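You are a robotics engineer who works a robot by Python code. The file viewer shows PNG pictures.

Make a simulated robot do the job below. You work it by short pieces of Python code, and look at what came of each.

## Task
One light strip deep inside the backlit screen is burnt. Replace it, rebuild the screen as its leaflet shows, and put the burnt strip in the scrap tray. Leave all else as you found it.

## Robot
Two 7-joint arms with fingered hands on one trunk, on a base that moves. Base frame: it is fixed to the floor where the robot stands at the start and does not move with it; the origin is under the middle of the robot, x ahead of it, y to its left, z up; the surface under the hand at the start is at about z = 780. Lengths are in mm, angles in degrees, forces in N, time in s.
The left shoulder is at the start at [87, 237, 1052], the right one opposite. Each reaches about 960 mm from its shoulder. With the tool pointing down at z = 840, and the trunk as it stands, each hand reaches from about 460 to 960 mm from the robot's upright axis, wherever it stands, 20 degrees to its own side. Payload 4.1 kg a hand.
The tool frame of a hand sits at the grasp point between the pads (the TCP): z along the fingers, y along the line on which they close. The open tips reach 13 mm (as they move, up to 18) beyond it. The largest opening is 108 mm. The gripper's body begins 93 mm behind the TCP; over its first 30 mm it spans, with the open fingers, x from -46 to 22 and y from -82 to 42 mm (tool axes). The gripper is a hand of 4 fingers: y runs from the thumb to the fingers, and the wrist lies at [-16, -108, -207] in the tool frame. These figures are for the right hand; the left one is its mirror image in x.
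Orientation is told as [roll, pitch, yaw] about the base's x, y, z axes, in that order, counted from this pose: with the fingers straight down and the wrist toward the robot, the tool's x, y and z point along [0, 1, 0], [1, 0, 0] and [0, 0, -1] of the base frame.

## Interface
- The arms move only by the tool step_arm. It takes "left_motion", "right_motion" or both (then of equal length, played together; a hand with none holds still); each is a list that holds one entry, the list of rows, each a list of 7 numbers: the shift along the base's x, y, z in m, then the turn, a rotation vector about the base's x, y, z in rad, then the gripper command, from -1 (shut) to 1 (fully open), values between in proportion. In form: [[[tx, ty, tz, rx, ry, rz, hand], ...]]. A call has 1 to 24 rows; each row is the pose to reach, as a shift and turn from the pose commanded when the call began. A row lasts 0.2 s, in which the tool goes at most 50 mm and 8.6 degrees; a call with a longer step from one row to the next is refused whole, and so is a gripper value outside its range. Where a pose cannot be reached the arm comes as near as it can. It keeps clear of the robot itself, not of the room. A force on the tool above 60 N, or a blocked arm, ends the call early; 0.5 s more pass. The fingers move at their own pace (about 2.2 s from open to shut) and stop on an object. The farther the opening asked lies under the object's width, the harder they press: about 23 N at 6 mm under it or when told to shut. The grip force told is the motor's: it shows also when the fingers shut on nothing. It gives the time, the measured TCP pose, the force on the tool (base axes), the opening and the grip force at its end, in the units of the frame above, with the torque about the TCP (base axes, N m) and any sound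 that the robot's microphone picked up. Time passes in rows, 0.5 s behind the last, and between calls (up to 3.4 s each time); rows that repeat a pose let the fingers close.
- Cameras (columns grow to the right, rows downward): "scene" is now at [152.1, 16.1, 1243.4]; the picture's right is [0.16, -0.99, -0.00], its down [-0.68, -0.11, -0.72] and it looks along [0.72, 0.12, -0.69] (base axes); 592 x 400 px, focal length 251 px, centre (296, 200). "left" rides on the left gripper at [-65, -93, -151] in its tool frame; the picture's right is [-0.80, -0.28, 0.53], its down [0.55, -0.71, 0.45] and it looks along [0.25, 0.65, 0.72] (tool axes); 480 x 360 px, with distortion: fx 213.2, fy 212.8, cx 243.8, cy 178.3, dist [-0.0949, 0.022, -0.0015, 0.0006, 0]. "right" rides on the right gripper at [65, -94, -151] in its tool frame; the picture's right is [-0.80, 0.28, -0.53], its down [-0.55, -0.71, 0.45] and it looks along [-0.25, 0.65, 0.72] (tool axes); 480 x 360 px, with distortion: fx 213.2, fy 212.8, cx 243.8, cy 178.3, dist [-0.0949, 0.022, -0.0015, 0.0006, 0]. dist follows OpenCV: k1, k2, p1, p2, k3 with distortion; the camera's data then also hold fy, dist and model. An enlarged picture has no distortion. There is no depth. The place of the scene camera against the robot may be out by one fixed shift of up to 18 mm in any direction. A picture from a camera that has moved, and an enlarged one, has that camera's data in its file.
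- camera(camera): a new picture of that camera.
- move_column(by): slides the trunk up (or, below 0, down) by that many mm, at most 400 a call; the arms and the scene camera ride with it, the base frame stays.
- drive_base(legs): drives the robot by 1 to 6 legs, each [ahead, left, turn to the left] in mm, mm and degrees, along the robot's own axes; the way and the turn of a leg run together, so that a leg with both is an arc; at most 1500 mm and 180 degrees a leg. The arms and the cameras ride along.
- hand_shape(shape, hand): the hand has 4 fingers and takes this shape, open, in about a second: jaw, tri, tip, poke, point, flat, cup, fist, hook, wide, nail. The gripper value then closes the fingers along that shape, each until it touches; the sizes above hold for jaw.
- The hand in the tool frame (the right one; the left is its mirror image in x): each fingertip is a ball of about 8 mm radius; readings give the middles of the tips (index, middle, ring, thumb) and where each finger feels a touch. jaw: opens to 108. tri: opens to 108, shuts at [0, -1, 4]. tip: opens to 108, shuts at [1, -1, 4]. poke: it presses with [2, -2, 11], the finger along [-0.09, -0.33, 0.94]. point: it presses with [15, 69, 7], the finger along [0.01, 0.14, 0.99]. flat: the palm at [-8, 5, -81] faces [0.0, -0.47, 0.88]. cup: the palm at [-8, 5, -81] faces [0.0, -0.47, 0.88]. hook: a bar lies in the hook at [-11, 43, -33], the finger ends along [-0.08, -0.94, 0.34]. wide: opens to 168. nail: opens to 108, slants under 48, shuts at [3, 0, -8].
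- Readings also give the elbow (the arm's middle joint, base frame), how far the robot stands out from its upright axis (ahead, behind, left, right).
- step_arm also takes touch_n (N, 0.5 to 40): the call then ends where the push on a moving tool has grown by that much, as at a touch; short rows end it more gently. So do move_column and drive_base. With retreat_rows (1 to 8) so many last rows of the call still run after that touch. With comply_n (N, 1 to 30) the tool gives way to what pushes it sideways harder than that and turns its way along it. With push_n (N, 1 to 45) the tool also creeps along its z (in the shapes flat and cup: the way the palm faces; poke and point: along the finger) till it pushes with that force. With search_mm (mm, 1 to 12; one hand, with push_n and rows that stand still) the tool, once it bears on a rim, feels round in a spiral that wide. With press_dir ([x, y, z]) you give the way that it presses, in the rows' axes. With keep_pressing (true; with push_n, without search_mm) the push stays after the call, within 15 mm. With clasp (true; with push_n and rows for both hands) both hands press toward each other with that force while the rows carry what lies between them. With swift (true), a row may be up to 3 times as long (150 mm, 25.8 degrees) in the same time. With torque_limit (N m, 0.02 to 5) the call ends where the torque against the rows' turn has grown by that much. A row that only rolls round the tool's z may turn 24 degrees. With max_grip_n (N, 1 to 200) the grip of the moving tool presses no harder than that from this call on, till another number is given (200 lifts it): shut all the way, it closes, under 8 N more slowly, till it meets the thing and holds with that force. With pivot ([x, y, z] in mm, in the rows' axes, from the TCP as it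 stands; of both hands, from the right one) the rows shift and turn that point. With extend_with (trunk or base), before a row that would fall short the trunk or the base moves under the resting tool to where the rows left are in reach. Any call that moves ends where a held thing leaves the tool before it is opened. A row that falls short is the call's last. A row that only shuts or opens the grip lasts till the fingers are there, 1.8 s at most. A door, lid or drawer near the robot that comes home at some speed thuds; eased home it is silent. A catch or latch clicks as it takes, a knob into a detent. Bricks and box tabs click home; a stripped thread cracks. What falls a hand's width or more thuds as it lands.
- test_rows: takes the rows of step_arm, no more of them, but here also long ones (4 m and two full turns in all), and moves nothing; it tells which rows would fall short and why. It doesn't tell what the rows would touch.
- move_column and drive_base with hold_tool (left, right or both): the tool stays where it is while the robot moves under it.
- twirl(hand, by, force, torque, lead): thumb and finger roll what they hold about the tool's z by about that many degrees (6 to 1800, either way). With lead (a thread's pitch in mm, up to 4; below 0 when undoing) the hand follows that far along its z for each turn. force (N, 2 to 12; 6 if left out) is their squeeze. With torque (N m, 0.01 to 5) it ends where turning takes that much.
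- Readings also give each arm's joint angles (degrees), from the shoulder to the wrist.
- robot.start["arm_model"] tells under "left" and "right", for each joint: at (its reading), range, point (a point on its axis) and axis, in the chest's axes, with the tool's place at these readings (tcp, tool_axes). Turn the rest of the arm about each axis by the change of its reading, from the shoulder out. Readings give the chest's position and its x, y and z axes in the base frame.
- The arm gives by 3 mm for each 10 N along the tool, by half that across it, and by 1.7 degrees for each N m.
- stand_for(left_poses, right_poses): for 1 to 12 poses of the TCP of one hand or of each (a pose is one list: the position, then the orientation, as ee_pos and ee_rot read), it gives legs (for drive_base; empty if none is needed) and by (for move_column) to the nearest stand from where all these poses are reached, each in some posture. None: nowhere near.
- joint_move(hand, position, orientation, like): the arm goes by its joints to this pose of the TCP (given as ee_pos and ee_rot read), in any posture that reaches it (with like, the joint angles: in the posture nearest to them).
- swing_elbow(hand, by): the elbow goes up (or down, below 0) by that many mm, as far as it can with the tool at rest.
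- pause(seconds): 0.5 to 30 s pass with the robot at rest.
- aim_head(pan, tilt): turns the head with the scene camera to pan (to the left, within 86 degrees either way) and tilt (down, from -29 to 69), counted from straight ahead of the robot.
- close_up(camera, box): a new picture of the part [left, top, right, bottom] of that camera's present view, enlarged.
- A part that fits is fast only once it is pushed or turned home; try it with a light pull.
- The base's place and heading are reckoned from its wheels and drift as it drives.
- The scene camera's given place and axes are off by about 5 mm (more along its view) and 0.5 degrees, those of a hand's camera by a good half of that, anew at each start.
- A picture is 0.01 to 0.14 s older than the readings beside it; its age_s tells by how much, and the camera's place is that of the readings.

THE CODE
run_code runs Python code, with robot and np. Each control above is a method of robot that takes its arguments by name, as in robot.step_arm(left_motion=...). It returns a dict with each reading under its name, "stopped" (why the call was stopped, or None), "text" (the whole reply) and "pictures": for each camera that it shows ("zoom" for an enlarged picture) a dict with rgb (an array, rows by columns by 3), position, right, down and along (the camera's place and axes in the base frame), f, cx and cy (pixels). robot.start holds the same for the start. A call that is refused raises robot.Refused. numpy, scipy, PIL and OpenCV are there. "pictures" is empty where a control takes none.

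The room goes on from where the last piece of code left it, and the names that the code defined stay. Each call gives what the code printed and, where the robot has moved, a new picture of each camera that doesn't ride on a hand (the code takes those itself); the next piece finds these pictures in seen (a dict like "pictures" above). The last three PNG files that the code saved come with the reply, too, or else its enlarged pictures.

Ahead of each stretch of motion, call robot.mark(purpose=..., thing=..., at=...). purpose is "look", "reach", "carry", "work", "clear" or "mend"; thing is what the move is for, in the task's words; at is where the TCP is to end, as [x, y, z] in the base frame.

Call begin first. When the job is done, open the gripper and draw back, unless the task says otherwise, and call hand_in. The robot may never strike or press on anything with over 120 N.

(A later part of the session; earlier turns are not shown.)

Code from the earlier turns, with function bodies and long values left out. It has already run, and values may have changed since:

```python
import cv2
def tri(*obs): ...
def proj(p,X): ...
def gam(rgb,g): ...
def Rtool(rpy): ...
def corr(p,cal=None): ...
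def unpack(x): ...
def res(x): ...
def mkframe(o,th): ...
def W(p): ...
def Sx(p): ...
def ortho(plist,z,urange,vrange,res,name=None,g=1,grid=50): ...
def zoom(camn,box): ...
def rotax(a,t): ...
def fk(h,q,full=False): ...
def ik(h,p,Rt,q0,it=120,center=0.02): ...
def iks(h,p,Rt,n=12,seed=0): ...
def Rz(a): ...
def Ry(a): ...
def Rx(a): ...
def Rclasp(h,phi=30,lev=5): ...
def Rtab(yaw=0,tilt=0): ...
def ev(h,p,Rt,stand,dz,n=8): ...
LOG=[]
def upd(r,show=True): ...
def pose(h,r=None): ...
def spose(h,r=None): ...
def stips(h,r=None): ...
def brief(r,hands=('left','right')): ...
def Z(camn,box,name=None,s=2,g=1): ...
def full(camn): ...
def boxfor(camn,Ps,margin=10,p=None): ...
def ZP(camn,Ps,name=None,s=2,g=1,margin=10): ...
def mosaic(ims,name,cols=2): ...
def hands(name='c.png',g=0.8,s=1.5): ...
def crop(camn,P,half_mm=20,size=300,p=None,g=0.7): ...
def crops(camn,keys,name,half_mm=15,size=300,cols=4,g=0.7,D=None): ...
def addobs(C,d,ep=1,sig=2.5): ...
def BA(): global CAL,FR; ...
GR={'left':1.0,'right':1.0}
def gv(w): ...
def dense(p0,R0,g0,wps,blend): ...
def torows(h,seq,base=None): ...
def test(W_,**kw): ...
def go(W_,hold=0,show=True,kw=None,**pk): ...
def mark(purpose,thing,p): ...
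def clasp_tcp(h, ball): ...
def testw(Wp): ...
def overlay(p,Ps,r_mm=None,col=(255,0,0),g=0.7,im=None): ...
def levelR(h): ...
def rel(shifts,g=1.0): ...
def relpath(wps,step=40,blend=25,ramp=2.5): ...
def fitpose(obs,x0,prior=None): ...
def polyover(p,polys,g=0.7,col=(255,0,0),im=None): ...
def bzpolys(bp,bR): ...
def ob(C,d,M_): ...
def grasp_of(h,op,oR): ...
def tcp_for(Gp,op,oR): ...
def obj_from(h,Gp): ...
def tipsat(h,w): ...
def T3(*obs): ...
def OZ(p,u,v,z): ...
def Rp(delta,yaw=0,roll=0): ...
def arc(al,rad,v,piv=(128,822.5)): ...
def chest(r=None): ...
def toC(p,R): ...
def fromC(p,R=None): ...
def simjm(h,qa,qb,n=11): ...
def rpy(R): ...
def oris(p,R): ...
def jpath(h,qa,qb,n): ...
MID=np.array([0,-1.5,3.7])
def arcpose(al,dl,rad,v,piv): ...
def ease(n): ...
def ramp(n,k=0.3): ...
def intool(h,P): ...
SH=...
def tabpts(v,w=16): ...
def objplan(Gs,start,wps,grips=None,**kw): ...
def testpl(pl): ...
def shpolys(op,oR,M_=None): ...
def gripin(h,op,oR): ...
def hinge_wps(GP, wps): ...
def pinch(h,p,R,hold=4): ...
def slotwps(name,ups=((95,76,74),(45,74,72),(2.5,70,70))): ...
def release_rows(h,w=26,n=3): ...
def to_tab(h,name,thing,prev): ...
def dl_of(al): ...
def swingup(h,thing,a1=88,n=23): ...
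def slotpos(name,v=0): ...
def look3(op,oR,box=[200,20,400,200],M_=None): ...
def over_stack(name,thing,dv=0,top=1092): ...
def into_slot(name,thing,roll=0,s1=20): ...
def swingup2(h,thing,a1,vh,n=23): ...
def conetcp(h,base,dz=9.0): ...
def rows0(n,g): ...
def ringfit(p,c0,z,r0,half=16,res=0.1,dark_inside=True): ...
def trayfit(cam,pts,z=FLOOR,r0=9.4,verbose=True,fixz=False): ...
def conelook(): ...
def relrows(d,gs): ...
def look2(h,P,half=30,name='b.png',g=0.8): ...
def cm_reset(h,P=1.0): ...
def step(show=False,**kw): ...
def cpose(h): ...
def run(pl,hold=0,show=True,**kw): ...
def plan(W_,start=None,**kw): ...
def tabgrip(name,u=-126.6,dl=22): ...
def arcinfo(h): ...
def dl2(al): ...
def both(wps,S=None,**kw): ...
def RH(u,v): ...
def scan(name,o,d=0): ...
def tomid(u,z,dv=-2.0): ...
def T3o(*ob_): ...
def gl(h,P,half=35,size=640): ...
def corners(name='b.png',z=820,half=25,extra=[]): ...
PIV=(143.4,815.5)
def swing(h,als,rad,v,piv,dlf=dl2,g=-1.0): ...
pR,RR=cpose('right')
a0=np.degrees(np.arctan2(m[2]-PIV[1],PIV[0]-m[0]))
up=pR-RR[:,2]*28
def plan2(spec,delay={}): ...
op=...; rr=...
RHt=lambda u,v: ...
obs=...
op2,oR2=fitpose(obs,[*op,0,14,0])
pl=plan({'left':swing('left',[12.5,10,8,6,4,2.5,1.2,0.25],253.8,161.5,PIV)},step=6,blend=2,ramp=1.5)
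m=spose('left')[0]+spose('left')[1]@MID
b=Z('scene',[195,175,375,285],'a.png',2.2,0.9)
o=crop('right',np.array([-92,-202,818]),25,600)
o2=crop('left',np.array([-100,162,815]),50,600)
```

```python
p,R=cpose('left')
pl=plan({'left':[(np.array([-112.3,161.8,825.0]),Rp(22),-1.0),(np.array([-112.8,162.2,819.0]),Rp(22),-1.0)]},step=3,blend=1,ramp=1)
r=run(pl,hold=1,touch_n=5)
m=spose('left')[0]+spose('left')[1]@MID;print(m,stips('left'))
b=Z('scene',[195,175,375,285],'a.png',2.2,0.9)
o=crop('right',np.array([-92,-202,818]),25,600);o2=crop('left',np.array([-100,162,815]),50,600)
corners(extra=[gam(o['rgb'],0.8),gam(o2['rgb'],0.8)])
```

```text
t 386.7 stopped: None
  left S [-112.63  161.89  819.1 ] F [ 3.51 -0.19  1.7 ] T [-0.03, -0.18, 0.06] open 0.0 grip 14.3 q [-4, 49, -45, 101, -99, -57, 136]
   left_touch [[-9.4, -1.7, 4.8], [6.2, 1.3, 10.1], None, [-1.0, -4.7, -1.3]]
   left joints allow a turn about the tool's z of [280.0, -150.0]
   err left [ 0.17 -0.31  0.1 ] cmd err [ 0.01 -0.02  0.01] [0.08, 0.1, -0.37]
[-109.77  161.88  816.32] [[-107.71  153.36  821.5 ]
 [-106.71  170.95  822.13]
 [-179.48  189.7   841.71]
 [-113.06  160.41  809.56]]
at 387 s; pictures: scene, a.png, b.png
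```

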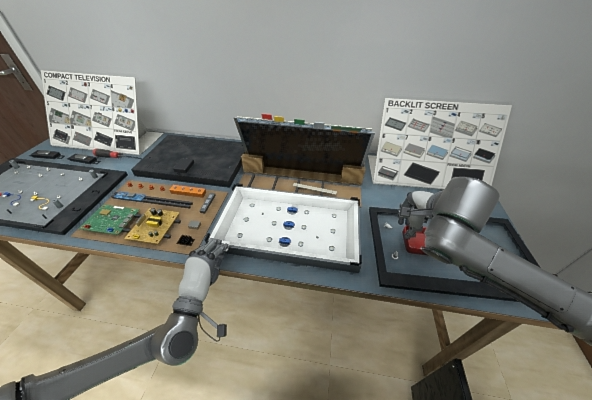

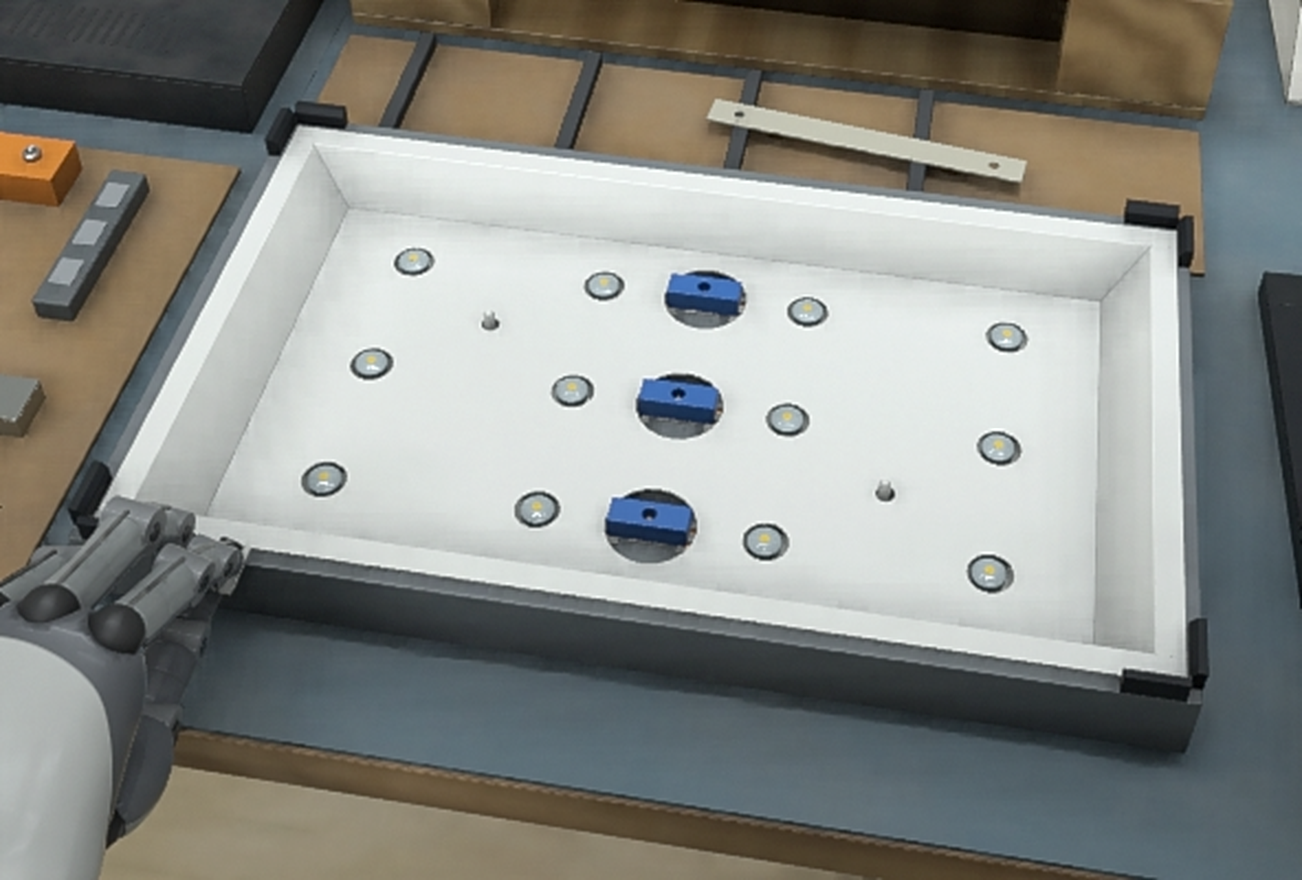

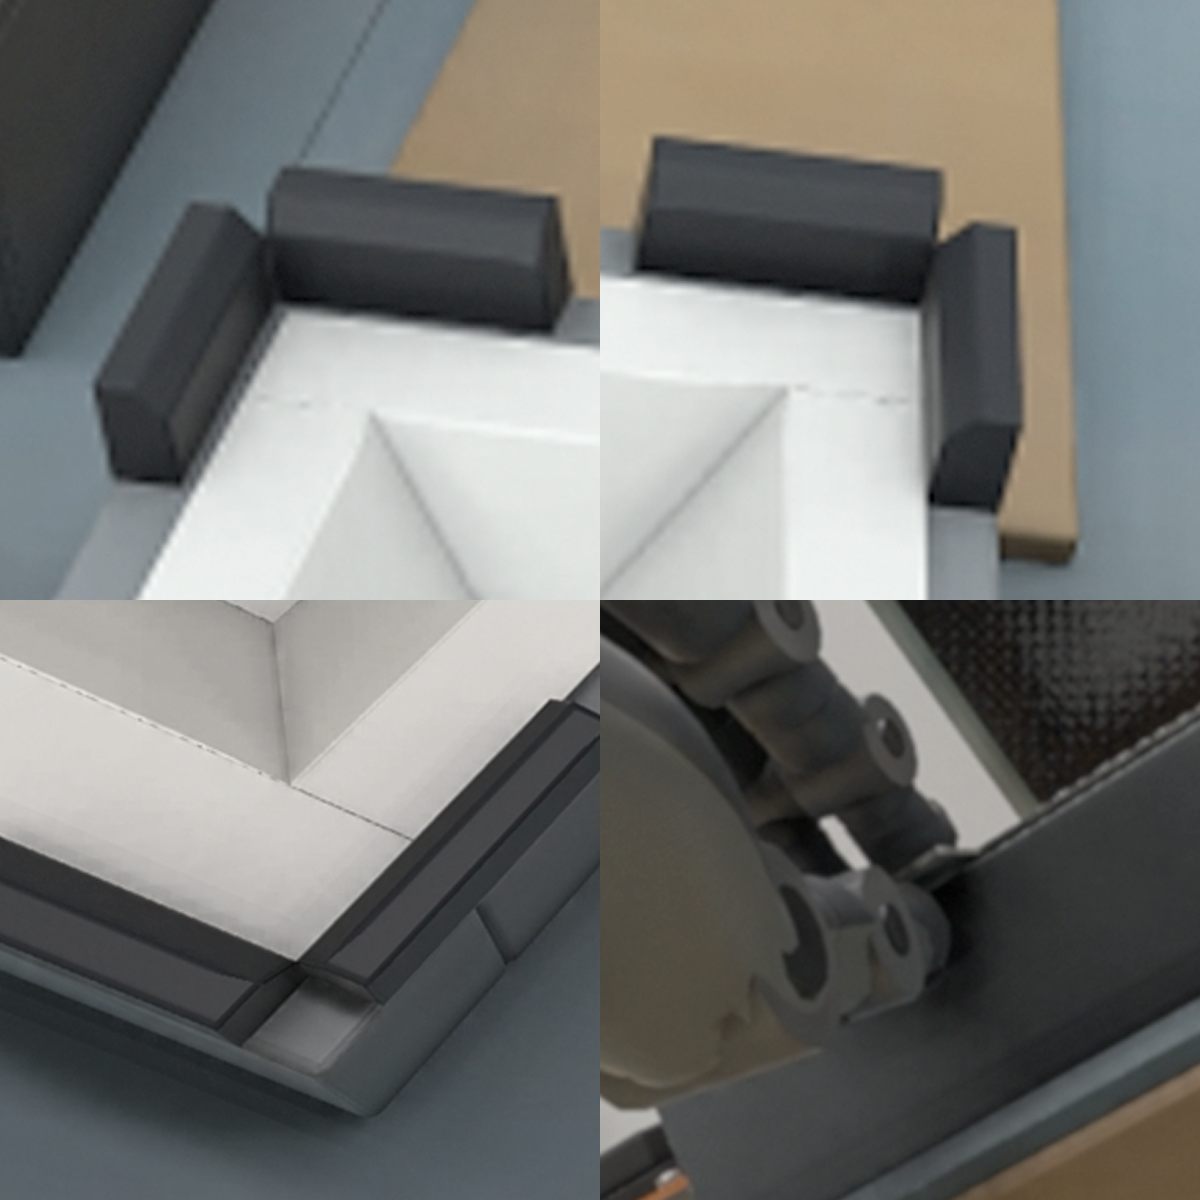

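```python
p,R=cpose('left')
WAITL=np.array([-70,265,900.])
pl={'left':[(p+[0.6,0,-0.3],R,gv(9))]*2}
pl2=plan({'left':[(p+[-22,0,0.5],R,gv(10)),(p+[-42,12,30],Rp(28),gv(18)),(WAITL,Rp(72),gv(24))]},step=26,blend=14,ramp=2.5)
GR['left']=gv(9)
pl2=plan({'left':[(p+[-22,0,0.5],R,gv(10)),(p+[-42,12,30],Rp(28),gv(18)),(WAITL,Rp(72),gv(24))]},step=26,blend=14,ramp=2.5)
pl['left']+=pl2['left']
if testpl(pl):
    mark('clear','reflector',WAITL)
    r=run(pl)
D={'stand':np.array([-31,-314,790.]),'lie':np.array([85,-303,789.])}
cr=crops('right',list(D),'a.png',22,600,2,0.8,D=D);cs=crops('scene',list(D),'b.png',22,600,2,0.8,D=D)
```

```text
13 rows: every row is in reach
t 390.6 stopped: None
  left S [-71.61 265.09 899.3 ] F [-0.19  0.38 -0.1 ] T [0.01, 0.02, -0.04] open 24.8 grip 0.1 q [15, 83, -47, 130, 2, -48, 87]
   left joints allow a turn about the tool's z of [50.0, -70.0]
   err left [-1.61  0.09 -0.7 ] cmd err [-1.31  0.07 -0.57] [-0.0, 0.0, 0.14]
at 391 s; pictures: scene, a.png, b.png
```

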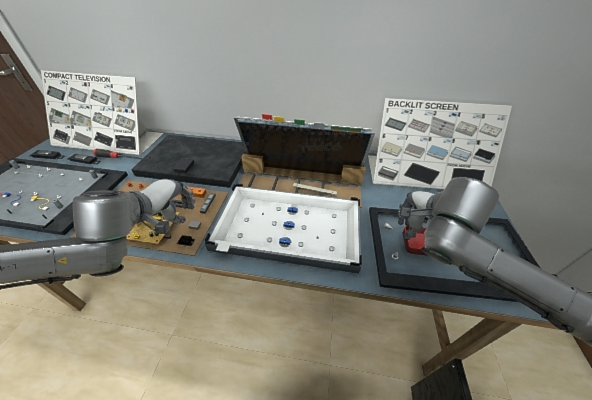

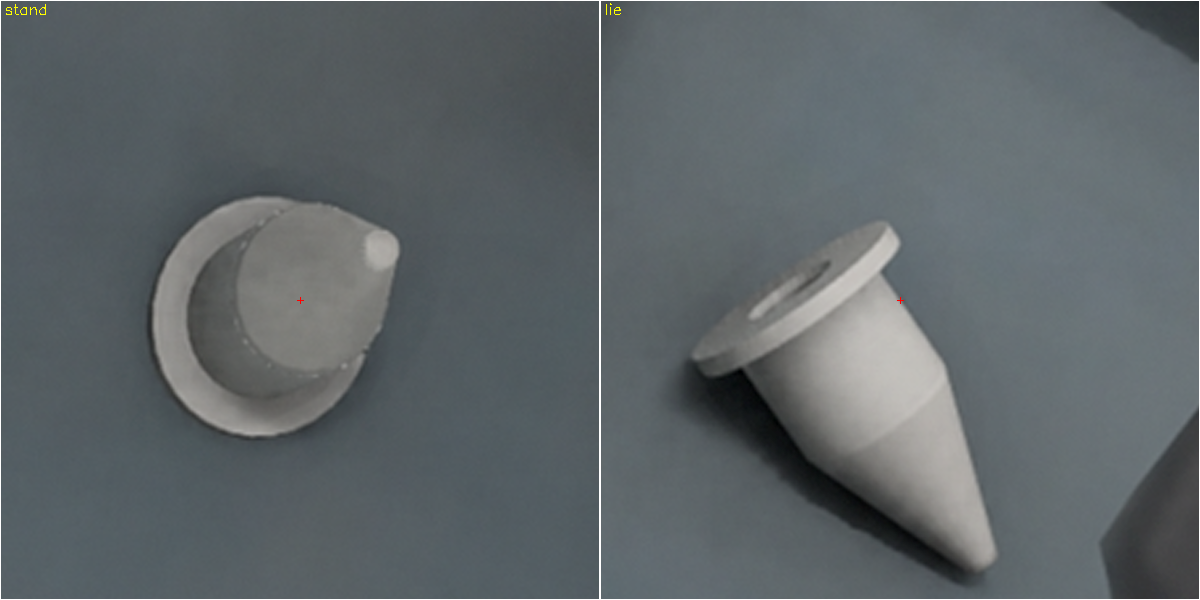

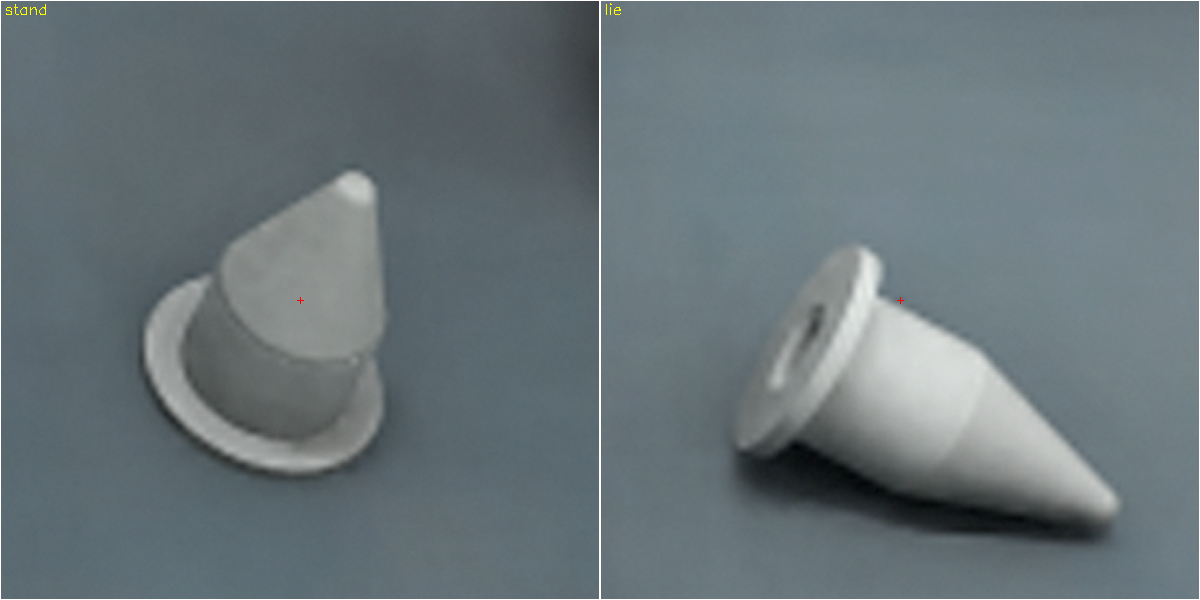

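```python
print('stand tip',T3o((cr['stand'],381,248),(cs['stand'],354,189)))
print('stand base',T3o((cr['stand'],263,314),(cs['stand'],263,371)), OZ(cr['stand'],263,314,782.8))
lb,_=T3o((cr['lie'],790,290),(cs['lie'],797,347));lt,e=T3o((cr['lie'],979,555),(cs['lie'],1103,508));print(lb,_,lt,e)
ax=(lt-lb);print(np.linalg.norm(ax),ax/np.linalg.norm(ax),np.degrees(np.arctan2(ax[1],ax[0])),np.degrees(np.arcsin(ax[2]/np.linalg.norm(ax))))
def conepolys(base,ax):
    ax=np.array(ax,float);ax/=np.linalg.norm(ax);e1=np.cross(ax,[0.3,0.5,0.1]);e1/=np.linalg.norm(e1);e2=np.cross(ax,e1)
    t=np.linspace(0,2*np.pi,41)
    return [base+ax*h+r_*(np.outer(np.cos(t),e1)+np.outer(np.sin(t),e2)) for h,r_ in((0,9),(1.5,9),(11,6.5),(24,1.4),(0,3.3))]
def ringsover(p,rings,im=None,col=(255,0,0),g=0.8):
    q=corr(p);im=np.ascontiguousarray(gam(p['rgb'],g)) if im is None else im
    for ring in rings:
        for c in proj(q,W(ring)):
            if np.abs(c).max()<1e4: cv2.circle(im,(int(c[0]*16),int(c[1]*16)),16,col,-1,cv2.LINE_AA,4)
    return im
sb=OZ(cr['stand'],263,314,782.8);sb[2]=781.3
mosaic([ringsover(cr['stand'],conepolys(sb,[0,0,1])),ringsover(cr['lie'],conepolys(lb,ax)),ringsover(cs['stand'],conepolys(sb,[0,0,1])),ringsover(cs['lie'],conepolys(lb,ax))],'a.png',2)
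```

```text
stand tip (array([ -29.02, -314.89,  801.35]), [0.0, 0.0])
stand base (array([ -29.48, -314.67,  778.82]), [0.0, 0.0]) [ -30.75 -313.69  782.8 ]
[  83.13 -296.33  784.91] [0.3, 0.3] [  77.72 -319.59  777.63] [0.2, 0.2]
24.963835876369526 [-0.22 -0.93 -0.29] -103.11324526947736 -16.94202733124918
at 391 s; pictures: a.png
```

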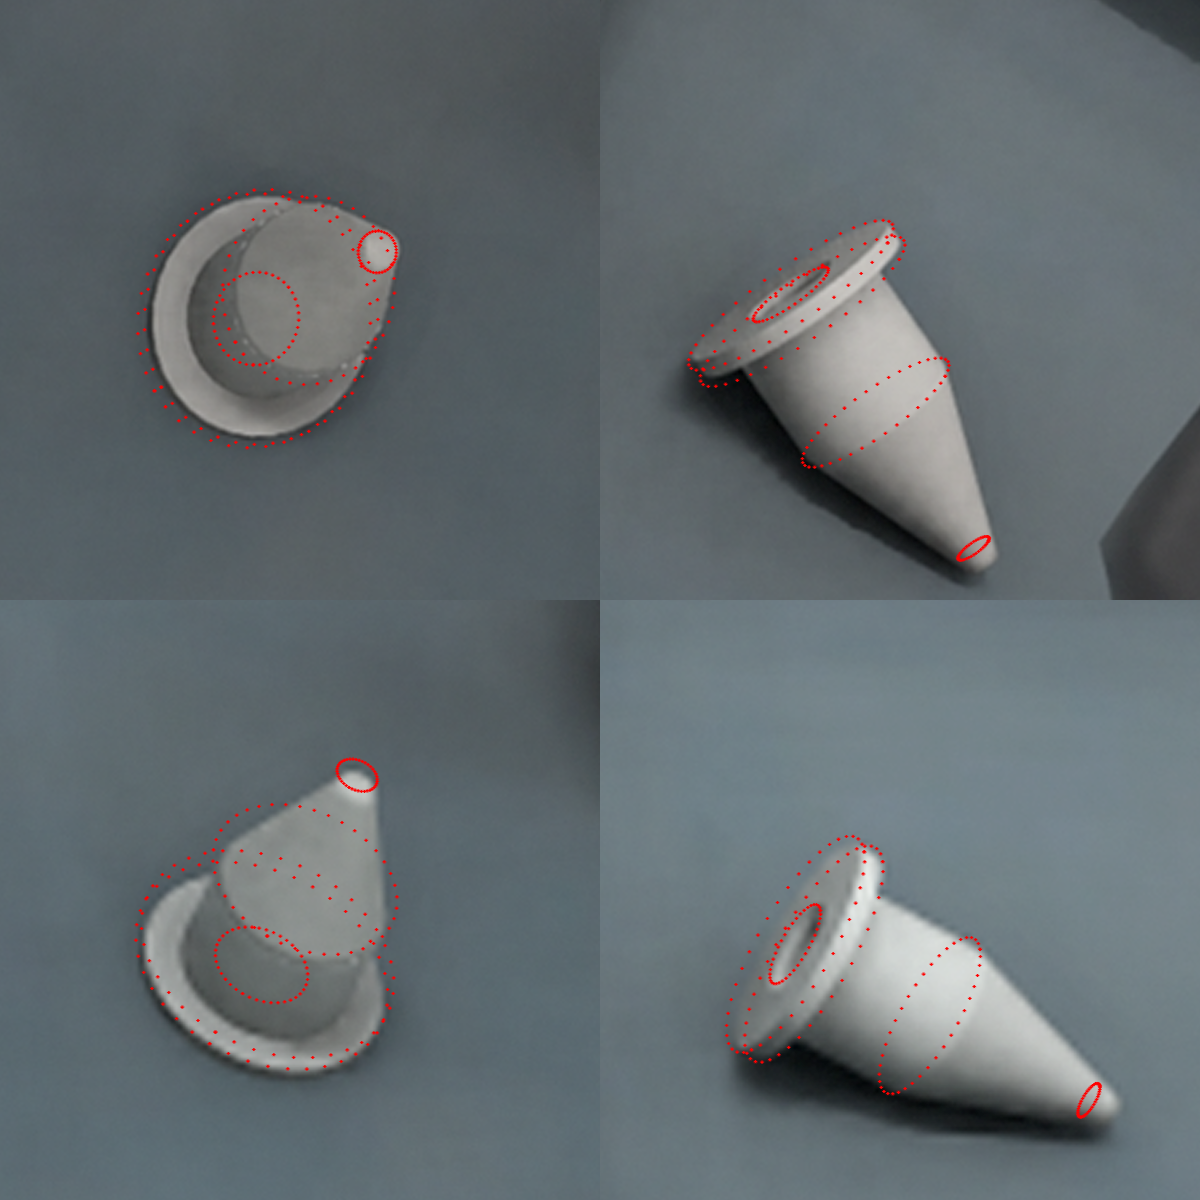

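```python
lb=OZ(cr['lie'],190,290,789.5);lt=OZ(cr['lie'],379,555,782.7);ax=lt-lb;print(lb,lt,np.linalg.norm(ax),np.degrees(np.arctan2(ax[1],ax[0])))
LIE=(lb.copy(),ax/np.linalg.norm(ax))
RCN=Rp(87.6)
tg=np.array([-31.4,-313.8,795.6])
mark('reach','spacer cone',tg)
r=go({'right':[(tg+[0,0,35],RCN,gv(24)),(tg,RCN,gv(22))]},step=20,blend=15,ramp=3,hold=1)
print(stips('right'))
p=spose('right')[0]
o=crop('right',sb+[0,0,10],25,600);o2=crop('scene',sb+[0,0,10],25,600)
mosaic([ringsover(o,conepolys(sb,[0,0,1])),ringsover(o2,conepolys(sb,[0,0,1]))],'a.png',2)
```

```text
[  79.82 -295.36  789.5 ] [  74.12 -318.07  782.7 ] 24.383695503348854 -104.07828320359242
t 392.5 stopped: None
  right S [ -31.9 -312.1  796.2] F [-0.11  1.3   0.2 ] T [-0.01, 0.0, -0.02] open 21.9 grip 0.1 q [28, 45, -52, 118, 14, -77, 67]
   right joints allow a turn about the tool's z of [80.0, -250.0]
   err right [-0.5  1.7  0.6] cmd err [-0.22  0.74  0.26] [0.2, 0.1, -0.35]
[[ -12.89 -303.51  792.69]
 [ -13.   -321.51  792.63]
 [ -41.77 -338.95  855.77]
 [ -50.56 -312.67  792.35]]
at 393 s; pictures: scene, a.png
```

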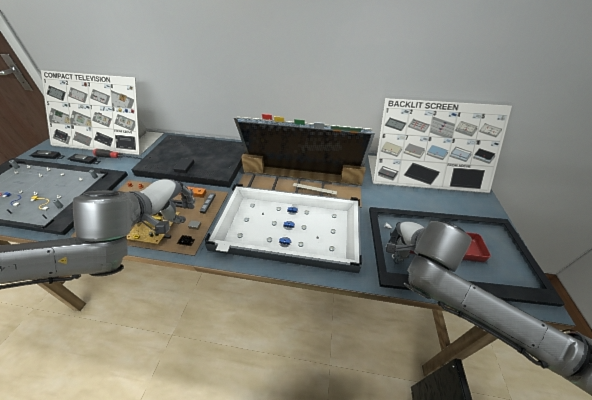

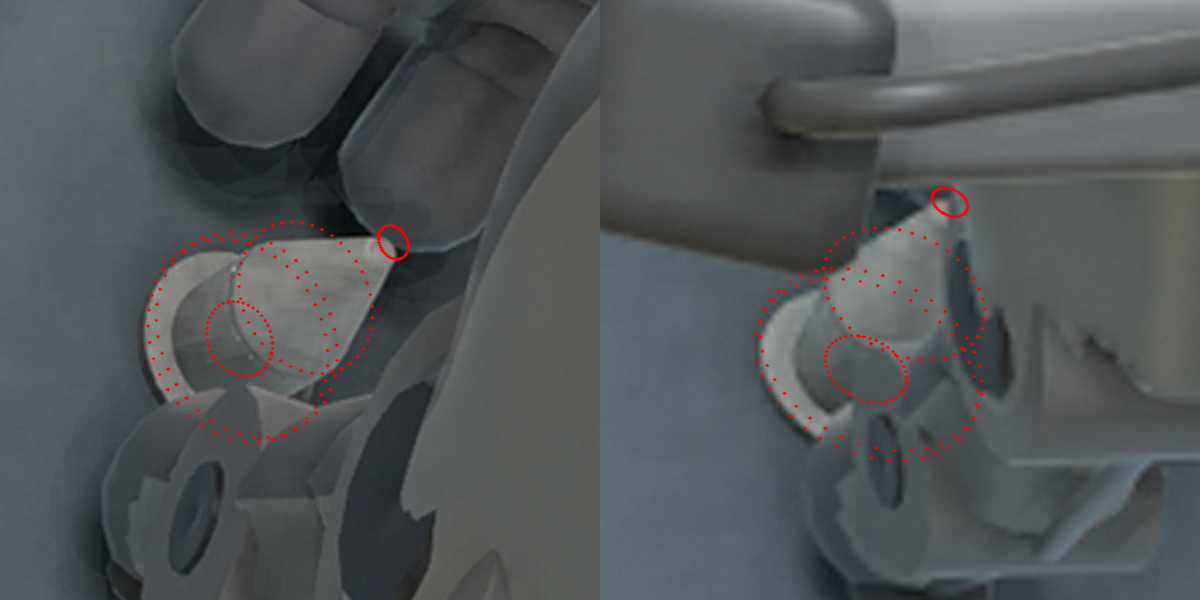

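```python
r=step(True,right_motion=relrows([0,-1.0,-1.2],[gv(20),-1,-1]),max_grip_n=6)
print(stips('right'))
def conefit(obs,x0):
    # obs: (cam pic, kind, u, v)
    pass
o=crop('right',sb+[0,0,10],25,600);o2=crop('scene',sb+[0,0,10],25,600)
mosaic([gam(o['rgb'],0.8),gam(o2['rgb'],0.8)],'a.png',2)
```

```text
t 394.2 stopped: None
  left S [-71.33 265.31 899.1 ] F [-0.34 -0.73  0.  ] T [0.01, 0.04, -0.02] open 24.8 grip 0.0 q [15, 83, -47, 130, 2, -48, 87]
  right S [ -29.77 -313.    793.2 ] F [-0.41 -0.29  1.2 ] T [0.01, 0.03, 0.0] open 4.8 grip 4.0 q [28, 45, -52, 117, 14, -76, 67]
   left_mean force [0.22, -0.2, 0.22]
   right_mean force [0.44, -0.06, 1.36]
   right_touch [[4.4, 5.3, 4.2], [-4.5, 5.1, 5.0], None, [0.1, -6.2, 3.8]]
   right joints allow a turn about the tool's z of [80.0, -250.0]
[[ -21.38 -304.04  789.86]
 [ -20.31 -321.85  790.35]
 [ -40.91 -339.84  854.52]
 [ -40.74 -311.92  789.76]]
at 394 s; pictures: scene, a.png
```

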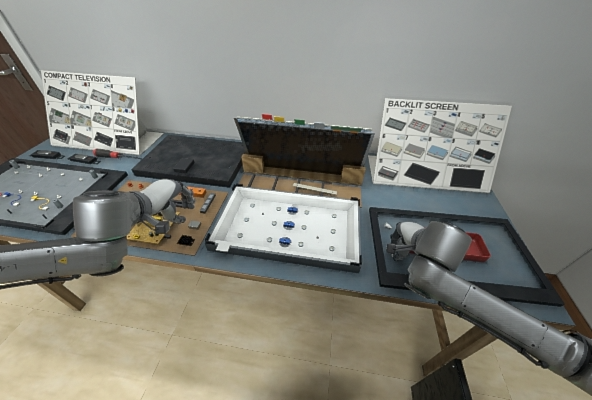

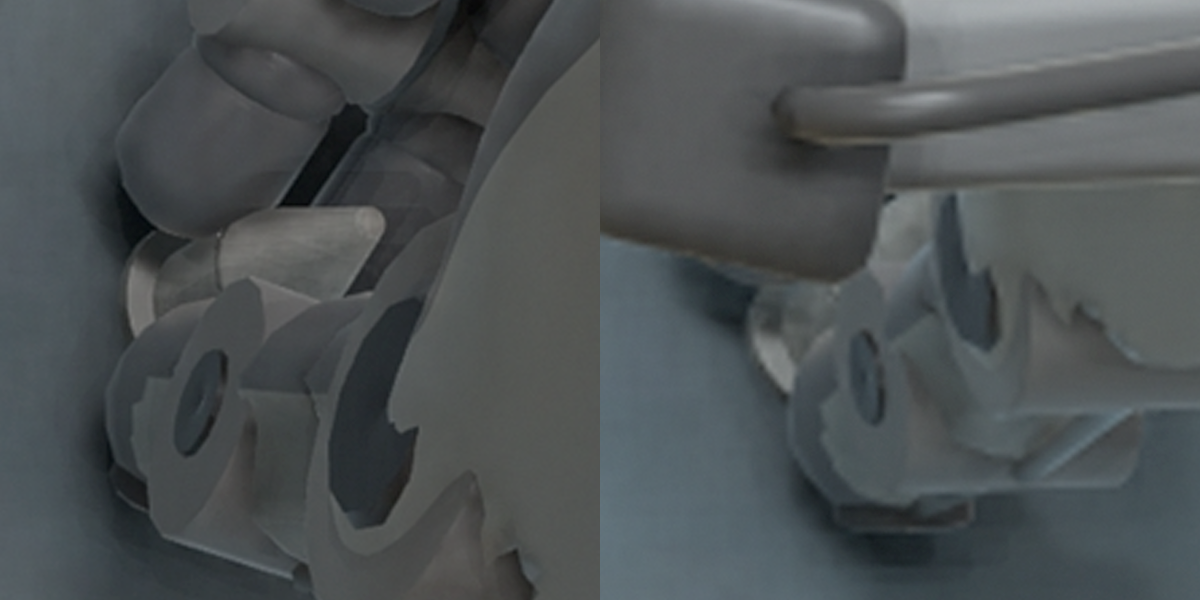

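```python
PINL=np.array([56.2,94.6,799.]);PINR=np.array([-8.8,-89.4,799.])
p,R=cpose('right')
tg=PINL+[0,0,21]
pl=plan({'right':[(p+[0,0,30],RCN,-1.0),(p+[8,45,75],RCN,-1.0),(np.array([50,60,866.]),RCN,-1.0),(tg+[0,0,18],RCN,-1.0),(tg,RCN,-1.0)]},step=32,blend=25,ramp=3)
if testpl(pl):
    mark('carry','spacer cone',tg)
    r=run(pl,hold=1)
    print(stips('right'))
    C=look2('right',PINL+[0,0,6],24,'b.png')
```

```text
19 rows: every row is in reach
t 399.4 stopped: None
  right S [ 57.22  93.62 820.4 ] F [ 0.16 -0.16 -0.3 ] T [0.04, -0.01, 0.02] open 3.4 grip 4.0 q [68, -3, -76, 62, 25, -76, 86]
   right_touch [[4.5, 5.0, 3.8], [-4.9, 5.2, 4.1], None, [0.2, -5.2, 3.3]]
   right joints allow a turn about the tool's z of [30.0, -100.0]
   err right [ 1.02 -0.98  0.4 ] cmd err [ 0.77 -0.74  0.3 ] [-0.4, -0.0, 0.32]
[[ 65.51 102.64 816.98]
 [ 65.43  85.24 816.7 ]
 [ 48.21  67.34 888.56]
 [ 46.25  94.53 816.93]]
at 399 s; pictures: scene, b.png
```

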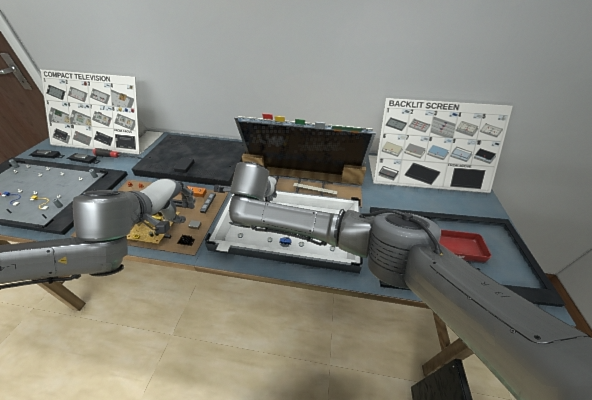

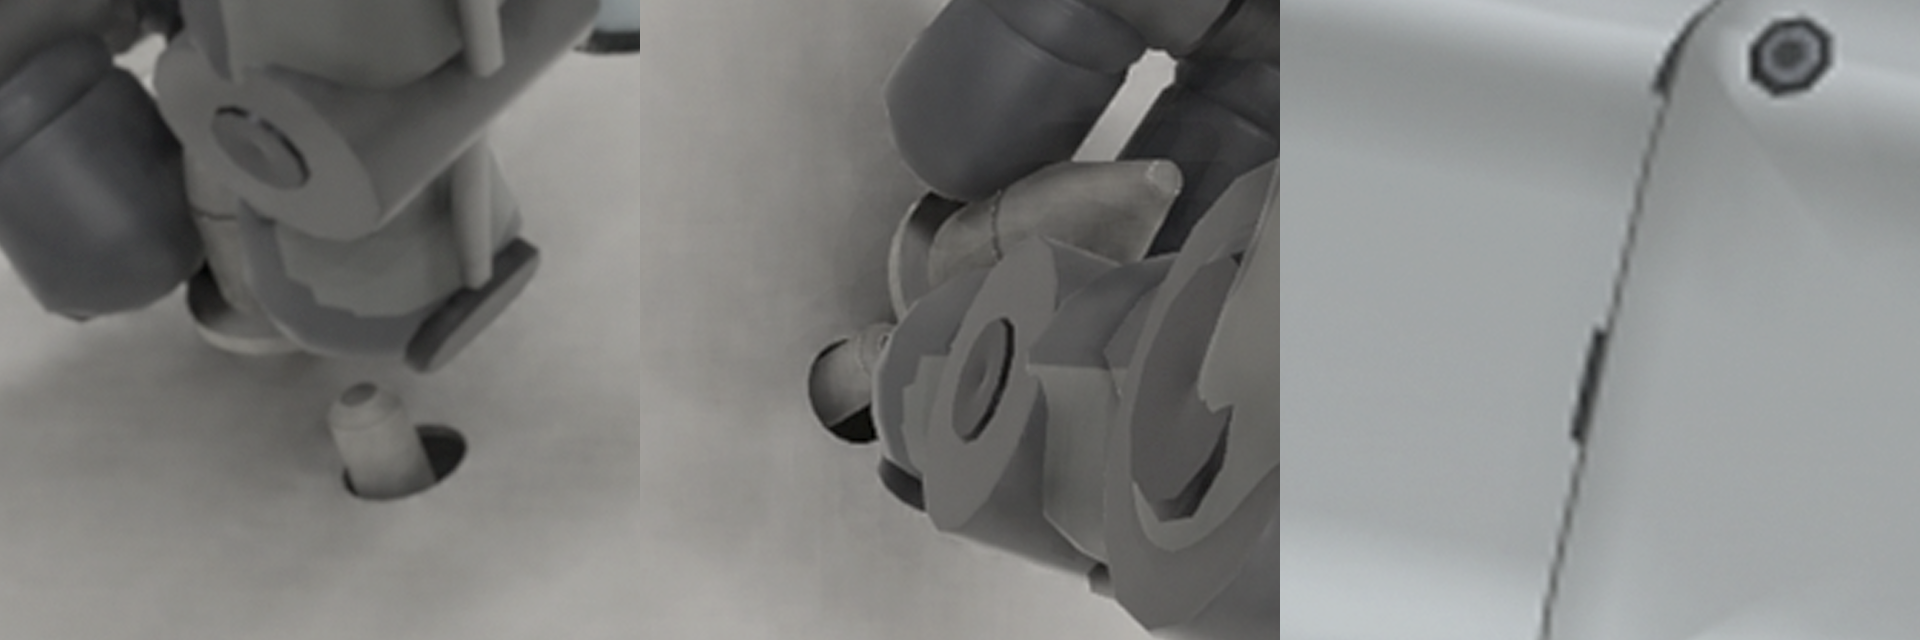

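```python
def conepolys(base,ax):
    ax=np.array(ax,float);ax/=np.linalg.norm(ax);e1=np.cross(ax,[0.3,0.5,0.1]);e1/=np.linalg.norm(e1);e2=np.cross(ax,e1)
    t=np.linspace(0,2*np.pi,41)
    return [base+ax*h+r_*(np.outer(np.cos(t),e1)+np.outer(np.sin(t),e2)) for h,r_ in((0,8.5),(1.2,8.5),(11,6.1),(24.3,1.3))]
def circ(c,r_):
    t=np.linspace(0,2*np.pi,31);return np.array(c)+r_*np.c_[np.cos(t),np.sin(t),0*t]
p,R=spose('right')
print('pin',T3((C['left'],359,393),(C['right'],884-640,340)),OZ(C['left'],359,393,799),OZ(C['right'],884-640,340,799))
print('tip',OZ(C['right'],1165-640,176,p[2]-11.9+24.3))
cb=p+[0,0,-11.9]
ims=[]
for cam in('left','right'):
    im=ringsover(C[cam],conepolys(cb,[0,0,1]));im=ringsover(C[cam],[circ(PINL,1.5),circ([*PINL[:2],789.4],2.75)],im,(0,255,0));ims.append(im)
mosaic(ims,'a.png',2)
```

```text
pin (array([ 55.67,  95.61, 797.45]), [1.3, 1.3]) [ 53.88  94.96 799.  ] [ 54.89  97.52 799.  ]
tip [ 57.22  95.06 832.8 ]
at 399 s; pictures: a.png
```

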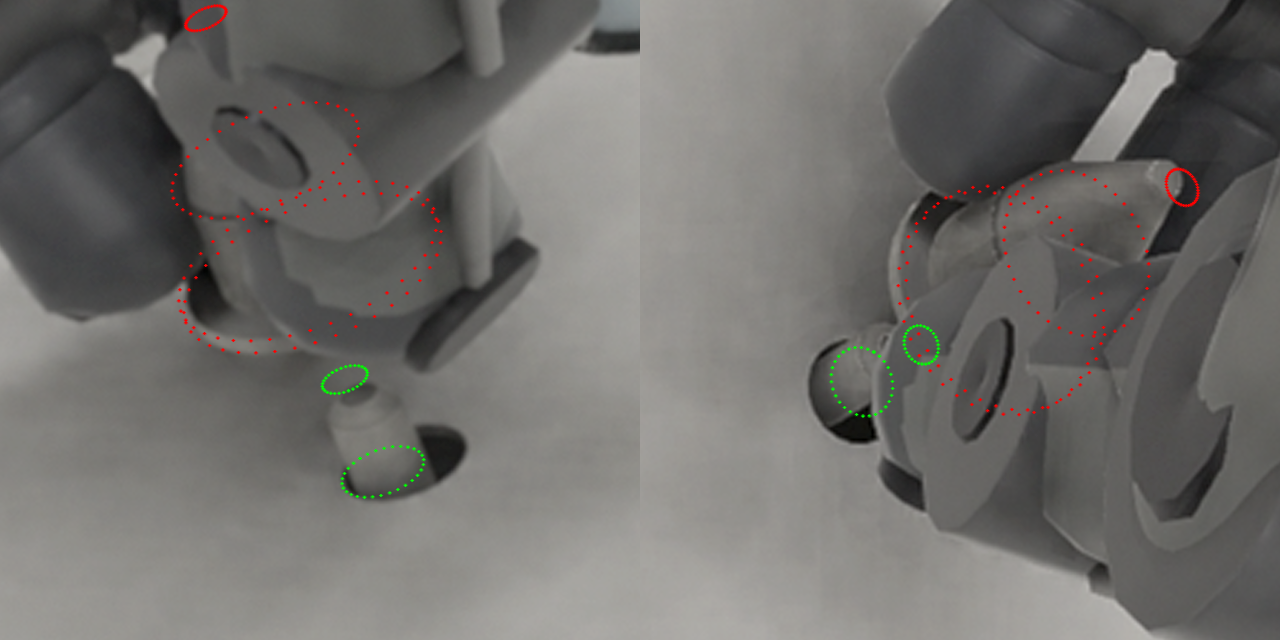

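```python
p,R=cpose('right');print(p)
tg=np.array([55.9,95.4,801.5])
mark('work','spacer cone',tg)
r=go({'right':[(np.array([55.9,95.4,814.]),RCN,-1.0),(tg,RCN,-1.0)]},step=3.5,blend=2,ramp=1,kw=dict(touch_n=3))
print(stips('right'))
C=look2('right',PINL+[0,0,0],24,'b.png')
```

```text
[ 56.97  93.86 820.3 ]
t 401.5 stopped: stopped in row 7 (right hand): the force on the tool changed by as much as was asked; the commanded pose now lies on the row's line, as far along as the tool got
  right S [ 55.23  95.62 804.3 ] F [-0.86  0.28  1.3 ] T [-0.01, -0.01, -0.02] open 2.1 grip 5.6 q [73, -1, -86, 63, 33, -71, 93]
   right_touch [[3.5, 5.0, 4.3], [-6.0, 4.0, 5.7], None, [-0.3, -5.4, 4.4]]
   right joints allow a turn about the tool's z of [30.0, -60.0]
   heard snap
   stopped in row 7 (right hand) the force on the tool changed by as much as was asked; the commanded pose now lies on the row's line, as far along as the tool got
   err right [-0.67  0.22  2.8 ] cmd err [-0.67  0.22  2.8 ] [0.1, 0.1, 0.35]
[[ 63.96 104.98 799.97]
 [ 62.93  85.47 801.19]
 [ 47.13  68.55 873.18]
 [ 44.26  96.56 800.86]]
at 402 s; pictures: scene, b.png
```

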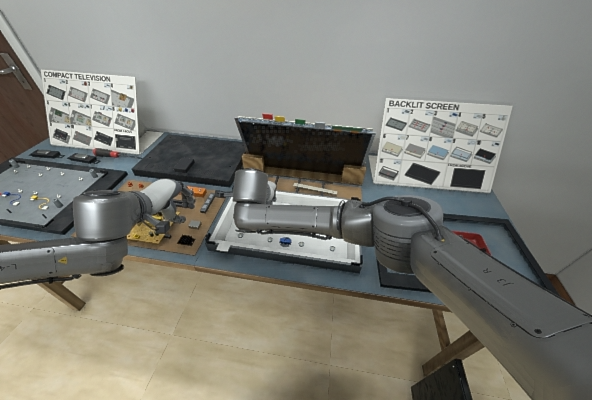

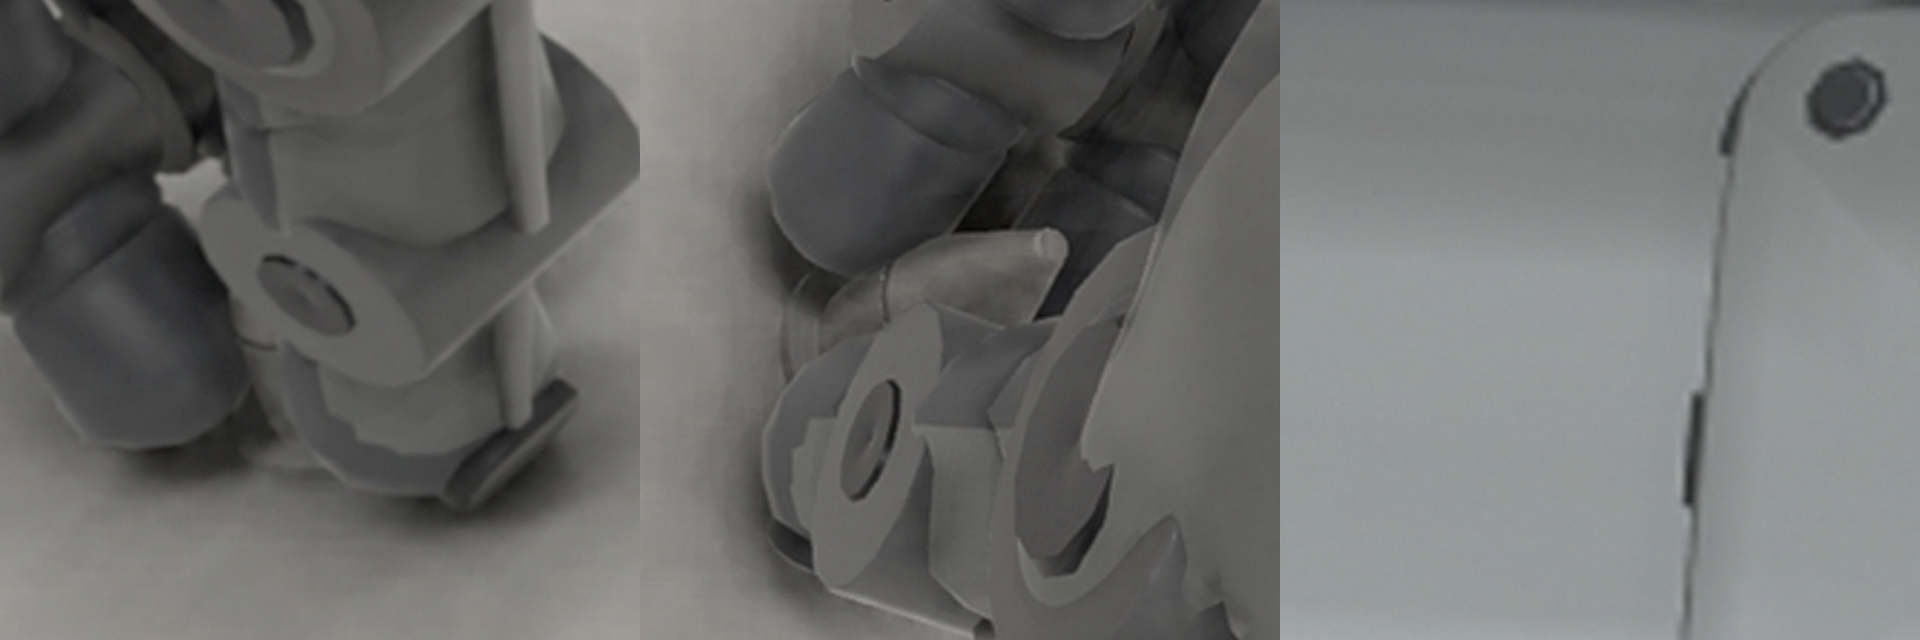

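```python
for L in LOG:
    t=L.get('time_s')
    if t and 150<t<345:
        f=np.array(L['right_fingertips'])
        if f[1][2]<-25:
            print(t,np.round(spose('right',L)[0],1).tolist(),'o',L['right_opening'],'g',L['right_grasp_force'],np.round(f,0).astype(int).tolist(),L.get('right_touch'),L.get('heard',''))
```

```text
211.5 [-24.9, -90.9, 841.0] o 103.1 g 0.0 [[0, 58, 4], [-10, -3, -50], [-27, -8, -60], [-6, -58, 2]] None 
213.9 [-8.7, -89.1, 824.7] o 25.6 g 0.0 [[1, 20, 4], [-9, -4, -51], [-27, -8, -60], [-1, -20, 3]] None 
215.6 [-8.1, -89.1, 803.8] o 20.7 g 0.1 [[0, 20, 5], [-9, -4, -51], [-27, -8, -59], [-1, -19, 3]] [[2.7, 22.0, 13.6], None, None, None] 
217.1 [-9.0, -88.5, 803.4] o 9.9 g 12.0 [[4, 10, 4], [-9, -3, -55], [-26, -7, -64], [0, -11, 3]] [[2.5, 5.9, 3.4], None, None, [-0.7, -6.2, 3.2]] 
218.0 [-9.0, -88.4, 803.8] o 7.8 g 11.5 [[3, 10, 3], [-9, -2, -63], [-27, -4, -70], [0, -11, 3]] [[2.6, 8.3, 4.6], None, None, [-0.7, -5.9, 3.3]] 
218.9 [-10.1, -87.8, 804.2] o 8.0 g 13.5 [[1, 11, 4], [-9, -1, -63], [-28, -5, -70], [0, -11, 3]] [[-0.4, 6.3, 4.3], None, None, [0.4, -4.4, 2.9]] pop
220.6 [-10.0, -87.8, 804.1] o 9.1 g 14.9 [[0, 10, 4], [-9, -1, -63], [-28, -5, -70], [0, -11, 3]] [[-0.2, 7.4, 4.4], None, None, [0.2, -6.4, 3.0]] 
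222.1 [-10.1, -87.2, 805.7] o 9.7 g 8.6 [[1, 10, 4], [-9, -1, -63], [-26, -4, -70], [1, -12, 3]] [[-0.8, 6.0, 4.6], None, None, [0.0, -5.6, 3.1]] 
223.0 [-9.0, -86.5, 808.3] o 8.4 g 4.3 [[2, 9, 3], [-9, -3, -64], [-27, -4, -71], [1, -10, 1]] [[-0.1, 4.0, 5.8], None, None, [-0.7, -4.9, 3.9]] 
225.9 [-9.2, -88.8, 804.1] o 18.3 g 0.1 [[0, 18, 5], [-9, -4, -51], [-27, -7, -60], [0, -19, 3]] None 
227.5 [-8.0, -92.5, 803.5] o 20.7 g 0.0 [[0, 18, 4], [-9, -4, -51], [-27, -7, -60], [0, -19, 3]] [[4.5, 19.9, 13.0], None, None, None] 
230.0 [-7.0, -90.7, 802.8] o 20.2 g 0.1 [[-1, 18, 5], [-9, -4, -51], [-27, -7, -60], [0, -19, 3]] [[2.7, 20.1, 13.8], None, None, None] 
230.9 [-5.9, -90.4, 805.5] o 2.8 g 15.0 [[1, 10, 6], [-9, -4, -51], [-27, -7, -60], [1, -16, 4]] [[3.3, 9.7, 11.0], None, None, [1.1, -8.0, 3.7]] 
233.1 [-8.1, -89.7, 802.5] o 12.6 g 0.0 [[1, 14, 4], [-9, -4, -51], [-27, -7, -60], [1, -15, 3]] [[3.8, 16.3, 14.7], None, None, None] 
233.8 [-7.8, -90.0, 802.9] o 4.6 g 16.8 [[1, 11, 4], [-9, -4, -51], [-27, -7, -60], [0, -14, 4]] [[3.1, 9.2, 8.4], None, None, [1.5, -5.7, 2.8]] 
234.9 [-7.6, -91.6, 808.9] o 5.9 g 7.6 [[1, 10, 4], [-9, -4, -62], [-27, -5, -71], [1, -12, 4]] [[2.2, 5.6, 4.0], None, None, [1.3, -6.3, 3.7]] pop
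236.4 [-6.8, -89.6, 828.9] o 5.7 g 3.0 [[1, 12, 4], [-9, -4, -59], [-27, -7, -66], [0, -12, 4]] [[2.9, 6.0, 3.6], None, None, [2.4, -5.0, 3.1]] 
240.6 [-32.6, -316.8, 801.3] o 5.7 g 3.1 [[1, 12, 4], [-9, -4, -59], [-27, -7, -66], [0, -12, 4]] [[2.3, 6.2, 4.1], None, None, [2.2, -5.3, 3.2]] 
241.9 [-31.2, -316.8, 794.5] o 5.7 g 3.2 [[1, 12, 4], [-9, -4, -59], [-27, -7, -66], [0, -12, 4]] [[2.9, 5.8, 4.1], None, None, [2.0, -5.7, 2.9]] 
244.4 [-32.1, -317.5, 805.3] o 18.7 g 0.0 [[1, 18, 5], [-9, -4, -51], [-27, -8, -60], [0, -20, 4]] None 
247.9 [-73.2, -466.5, 892.6] o 26.5 g 0.0 [[0, 22, 5], [-9, -4, -51], [-27, -8, -60], [0, -22, 3]] None 
249.0 [-73.3, -466.6, 892.5] o 26.5 g 0.0 [[0, 22, 5], [-9, -4, -51], [-27, -8, -60], [0, -22, 3]] None 
251.5 [-73.1, -466.7, 892.4] o 26.5 g 0.0 [[0, 22, 5], [-9, -4, -51], [-27, -8, -60], [0, -22, 3]] None 
252.8 [-73.2, -466.6, 892.5] o 26.5 g 0.0 [[0, 22, 5], [-9, -4, -51], [-27, -8, -60], [0, -22, 3]] None
at 402 s; pictures: none, as the robot has not moved
```

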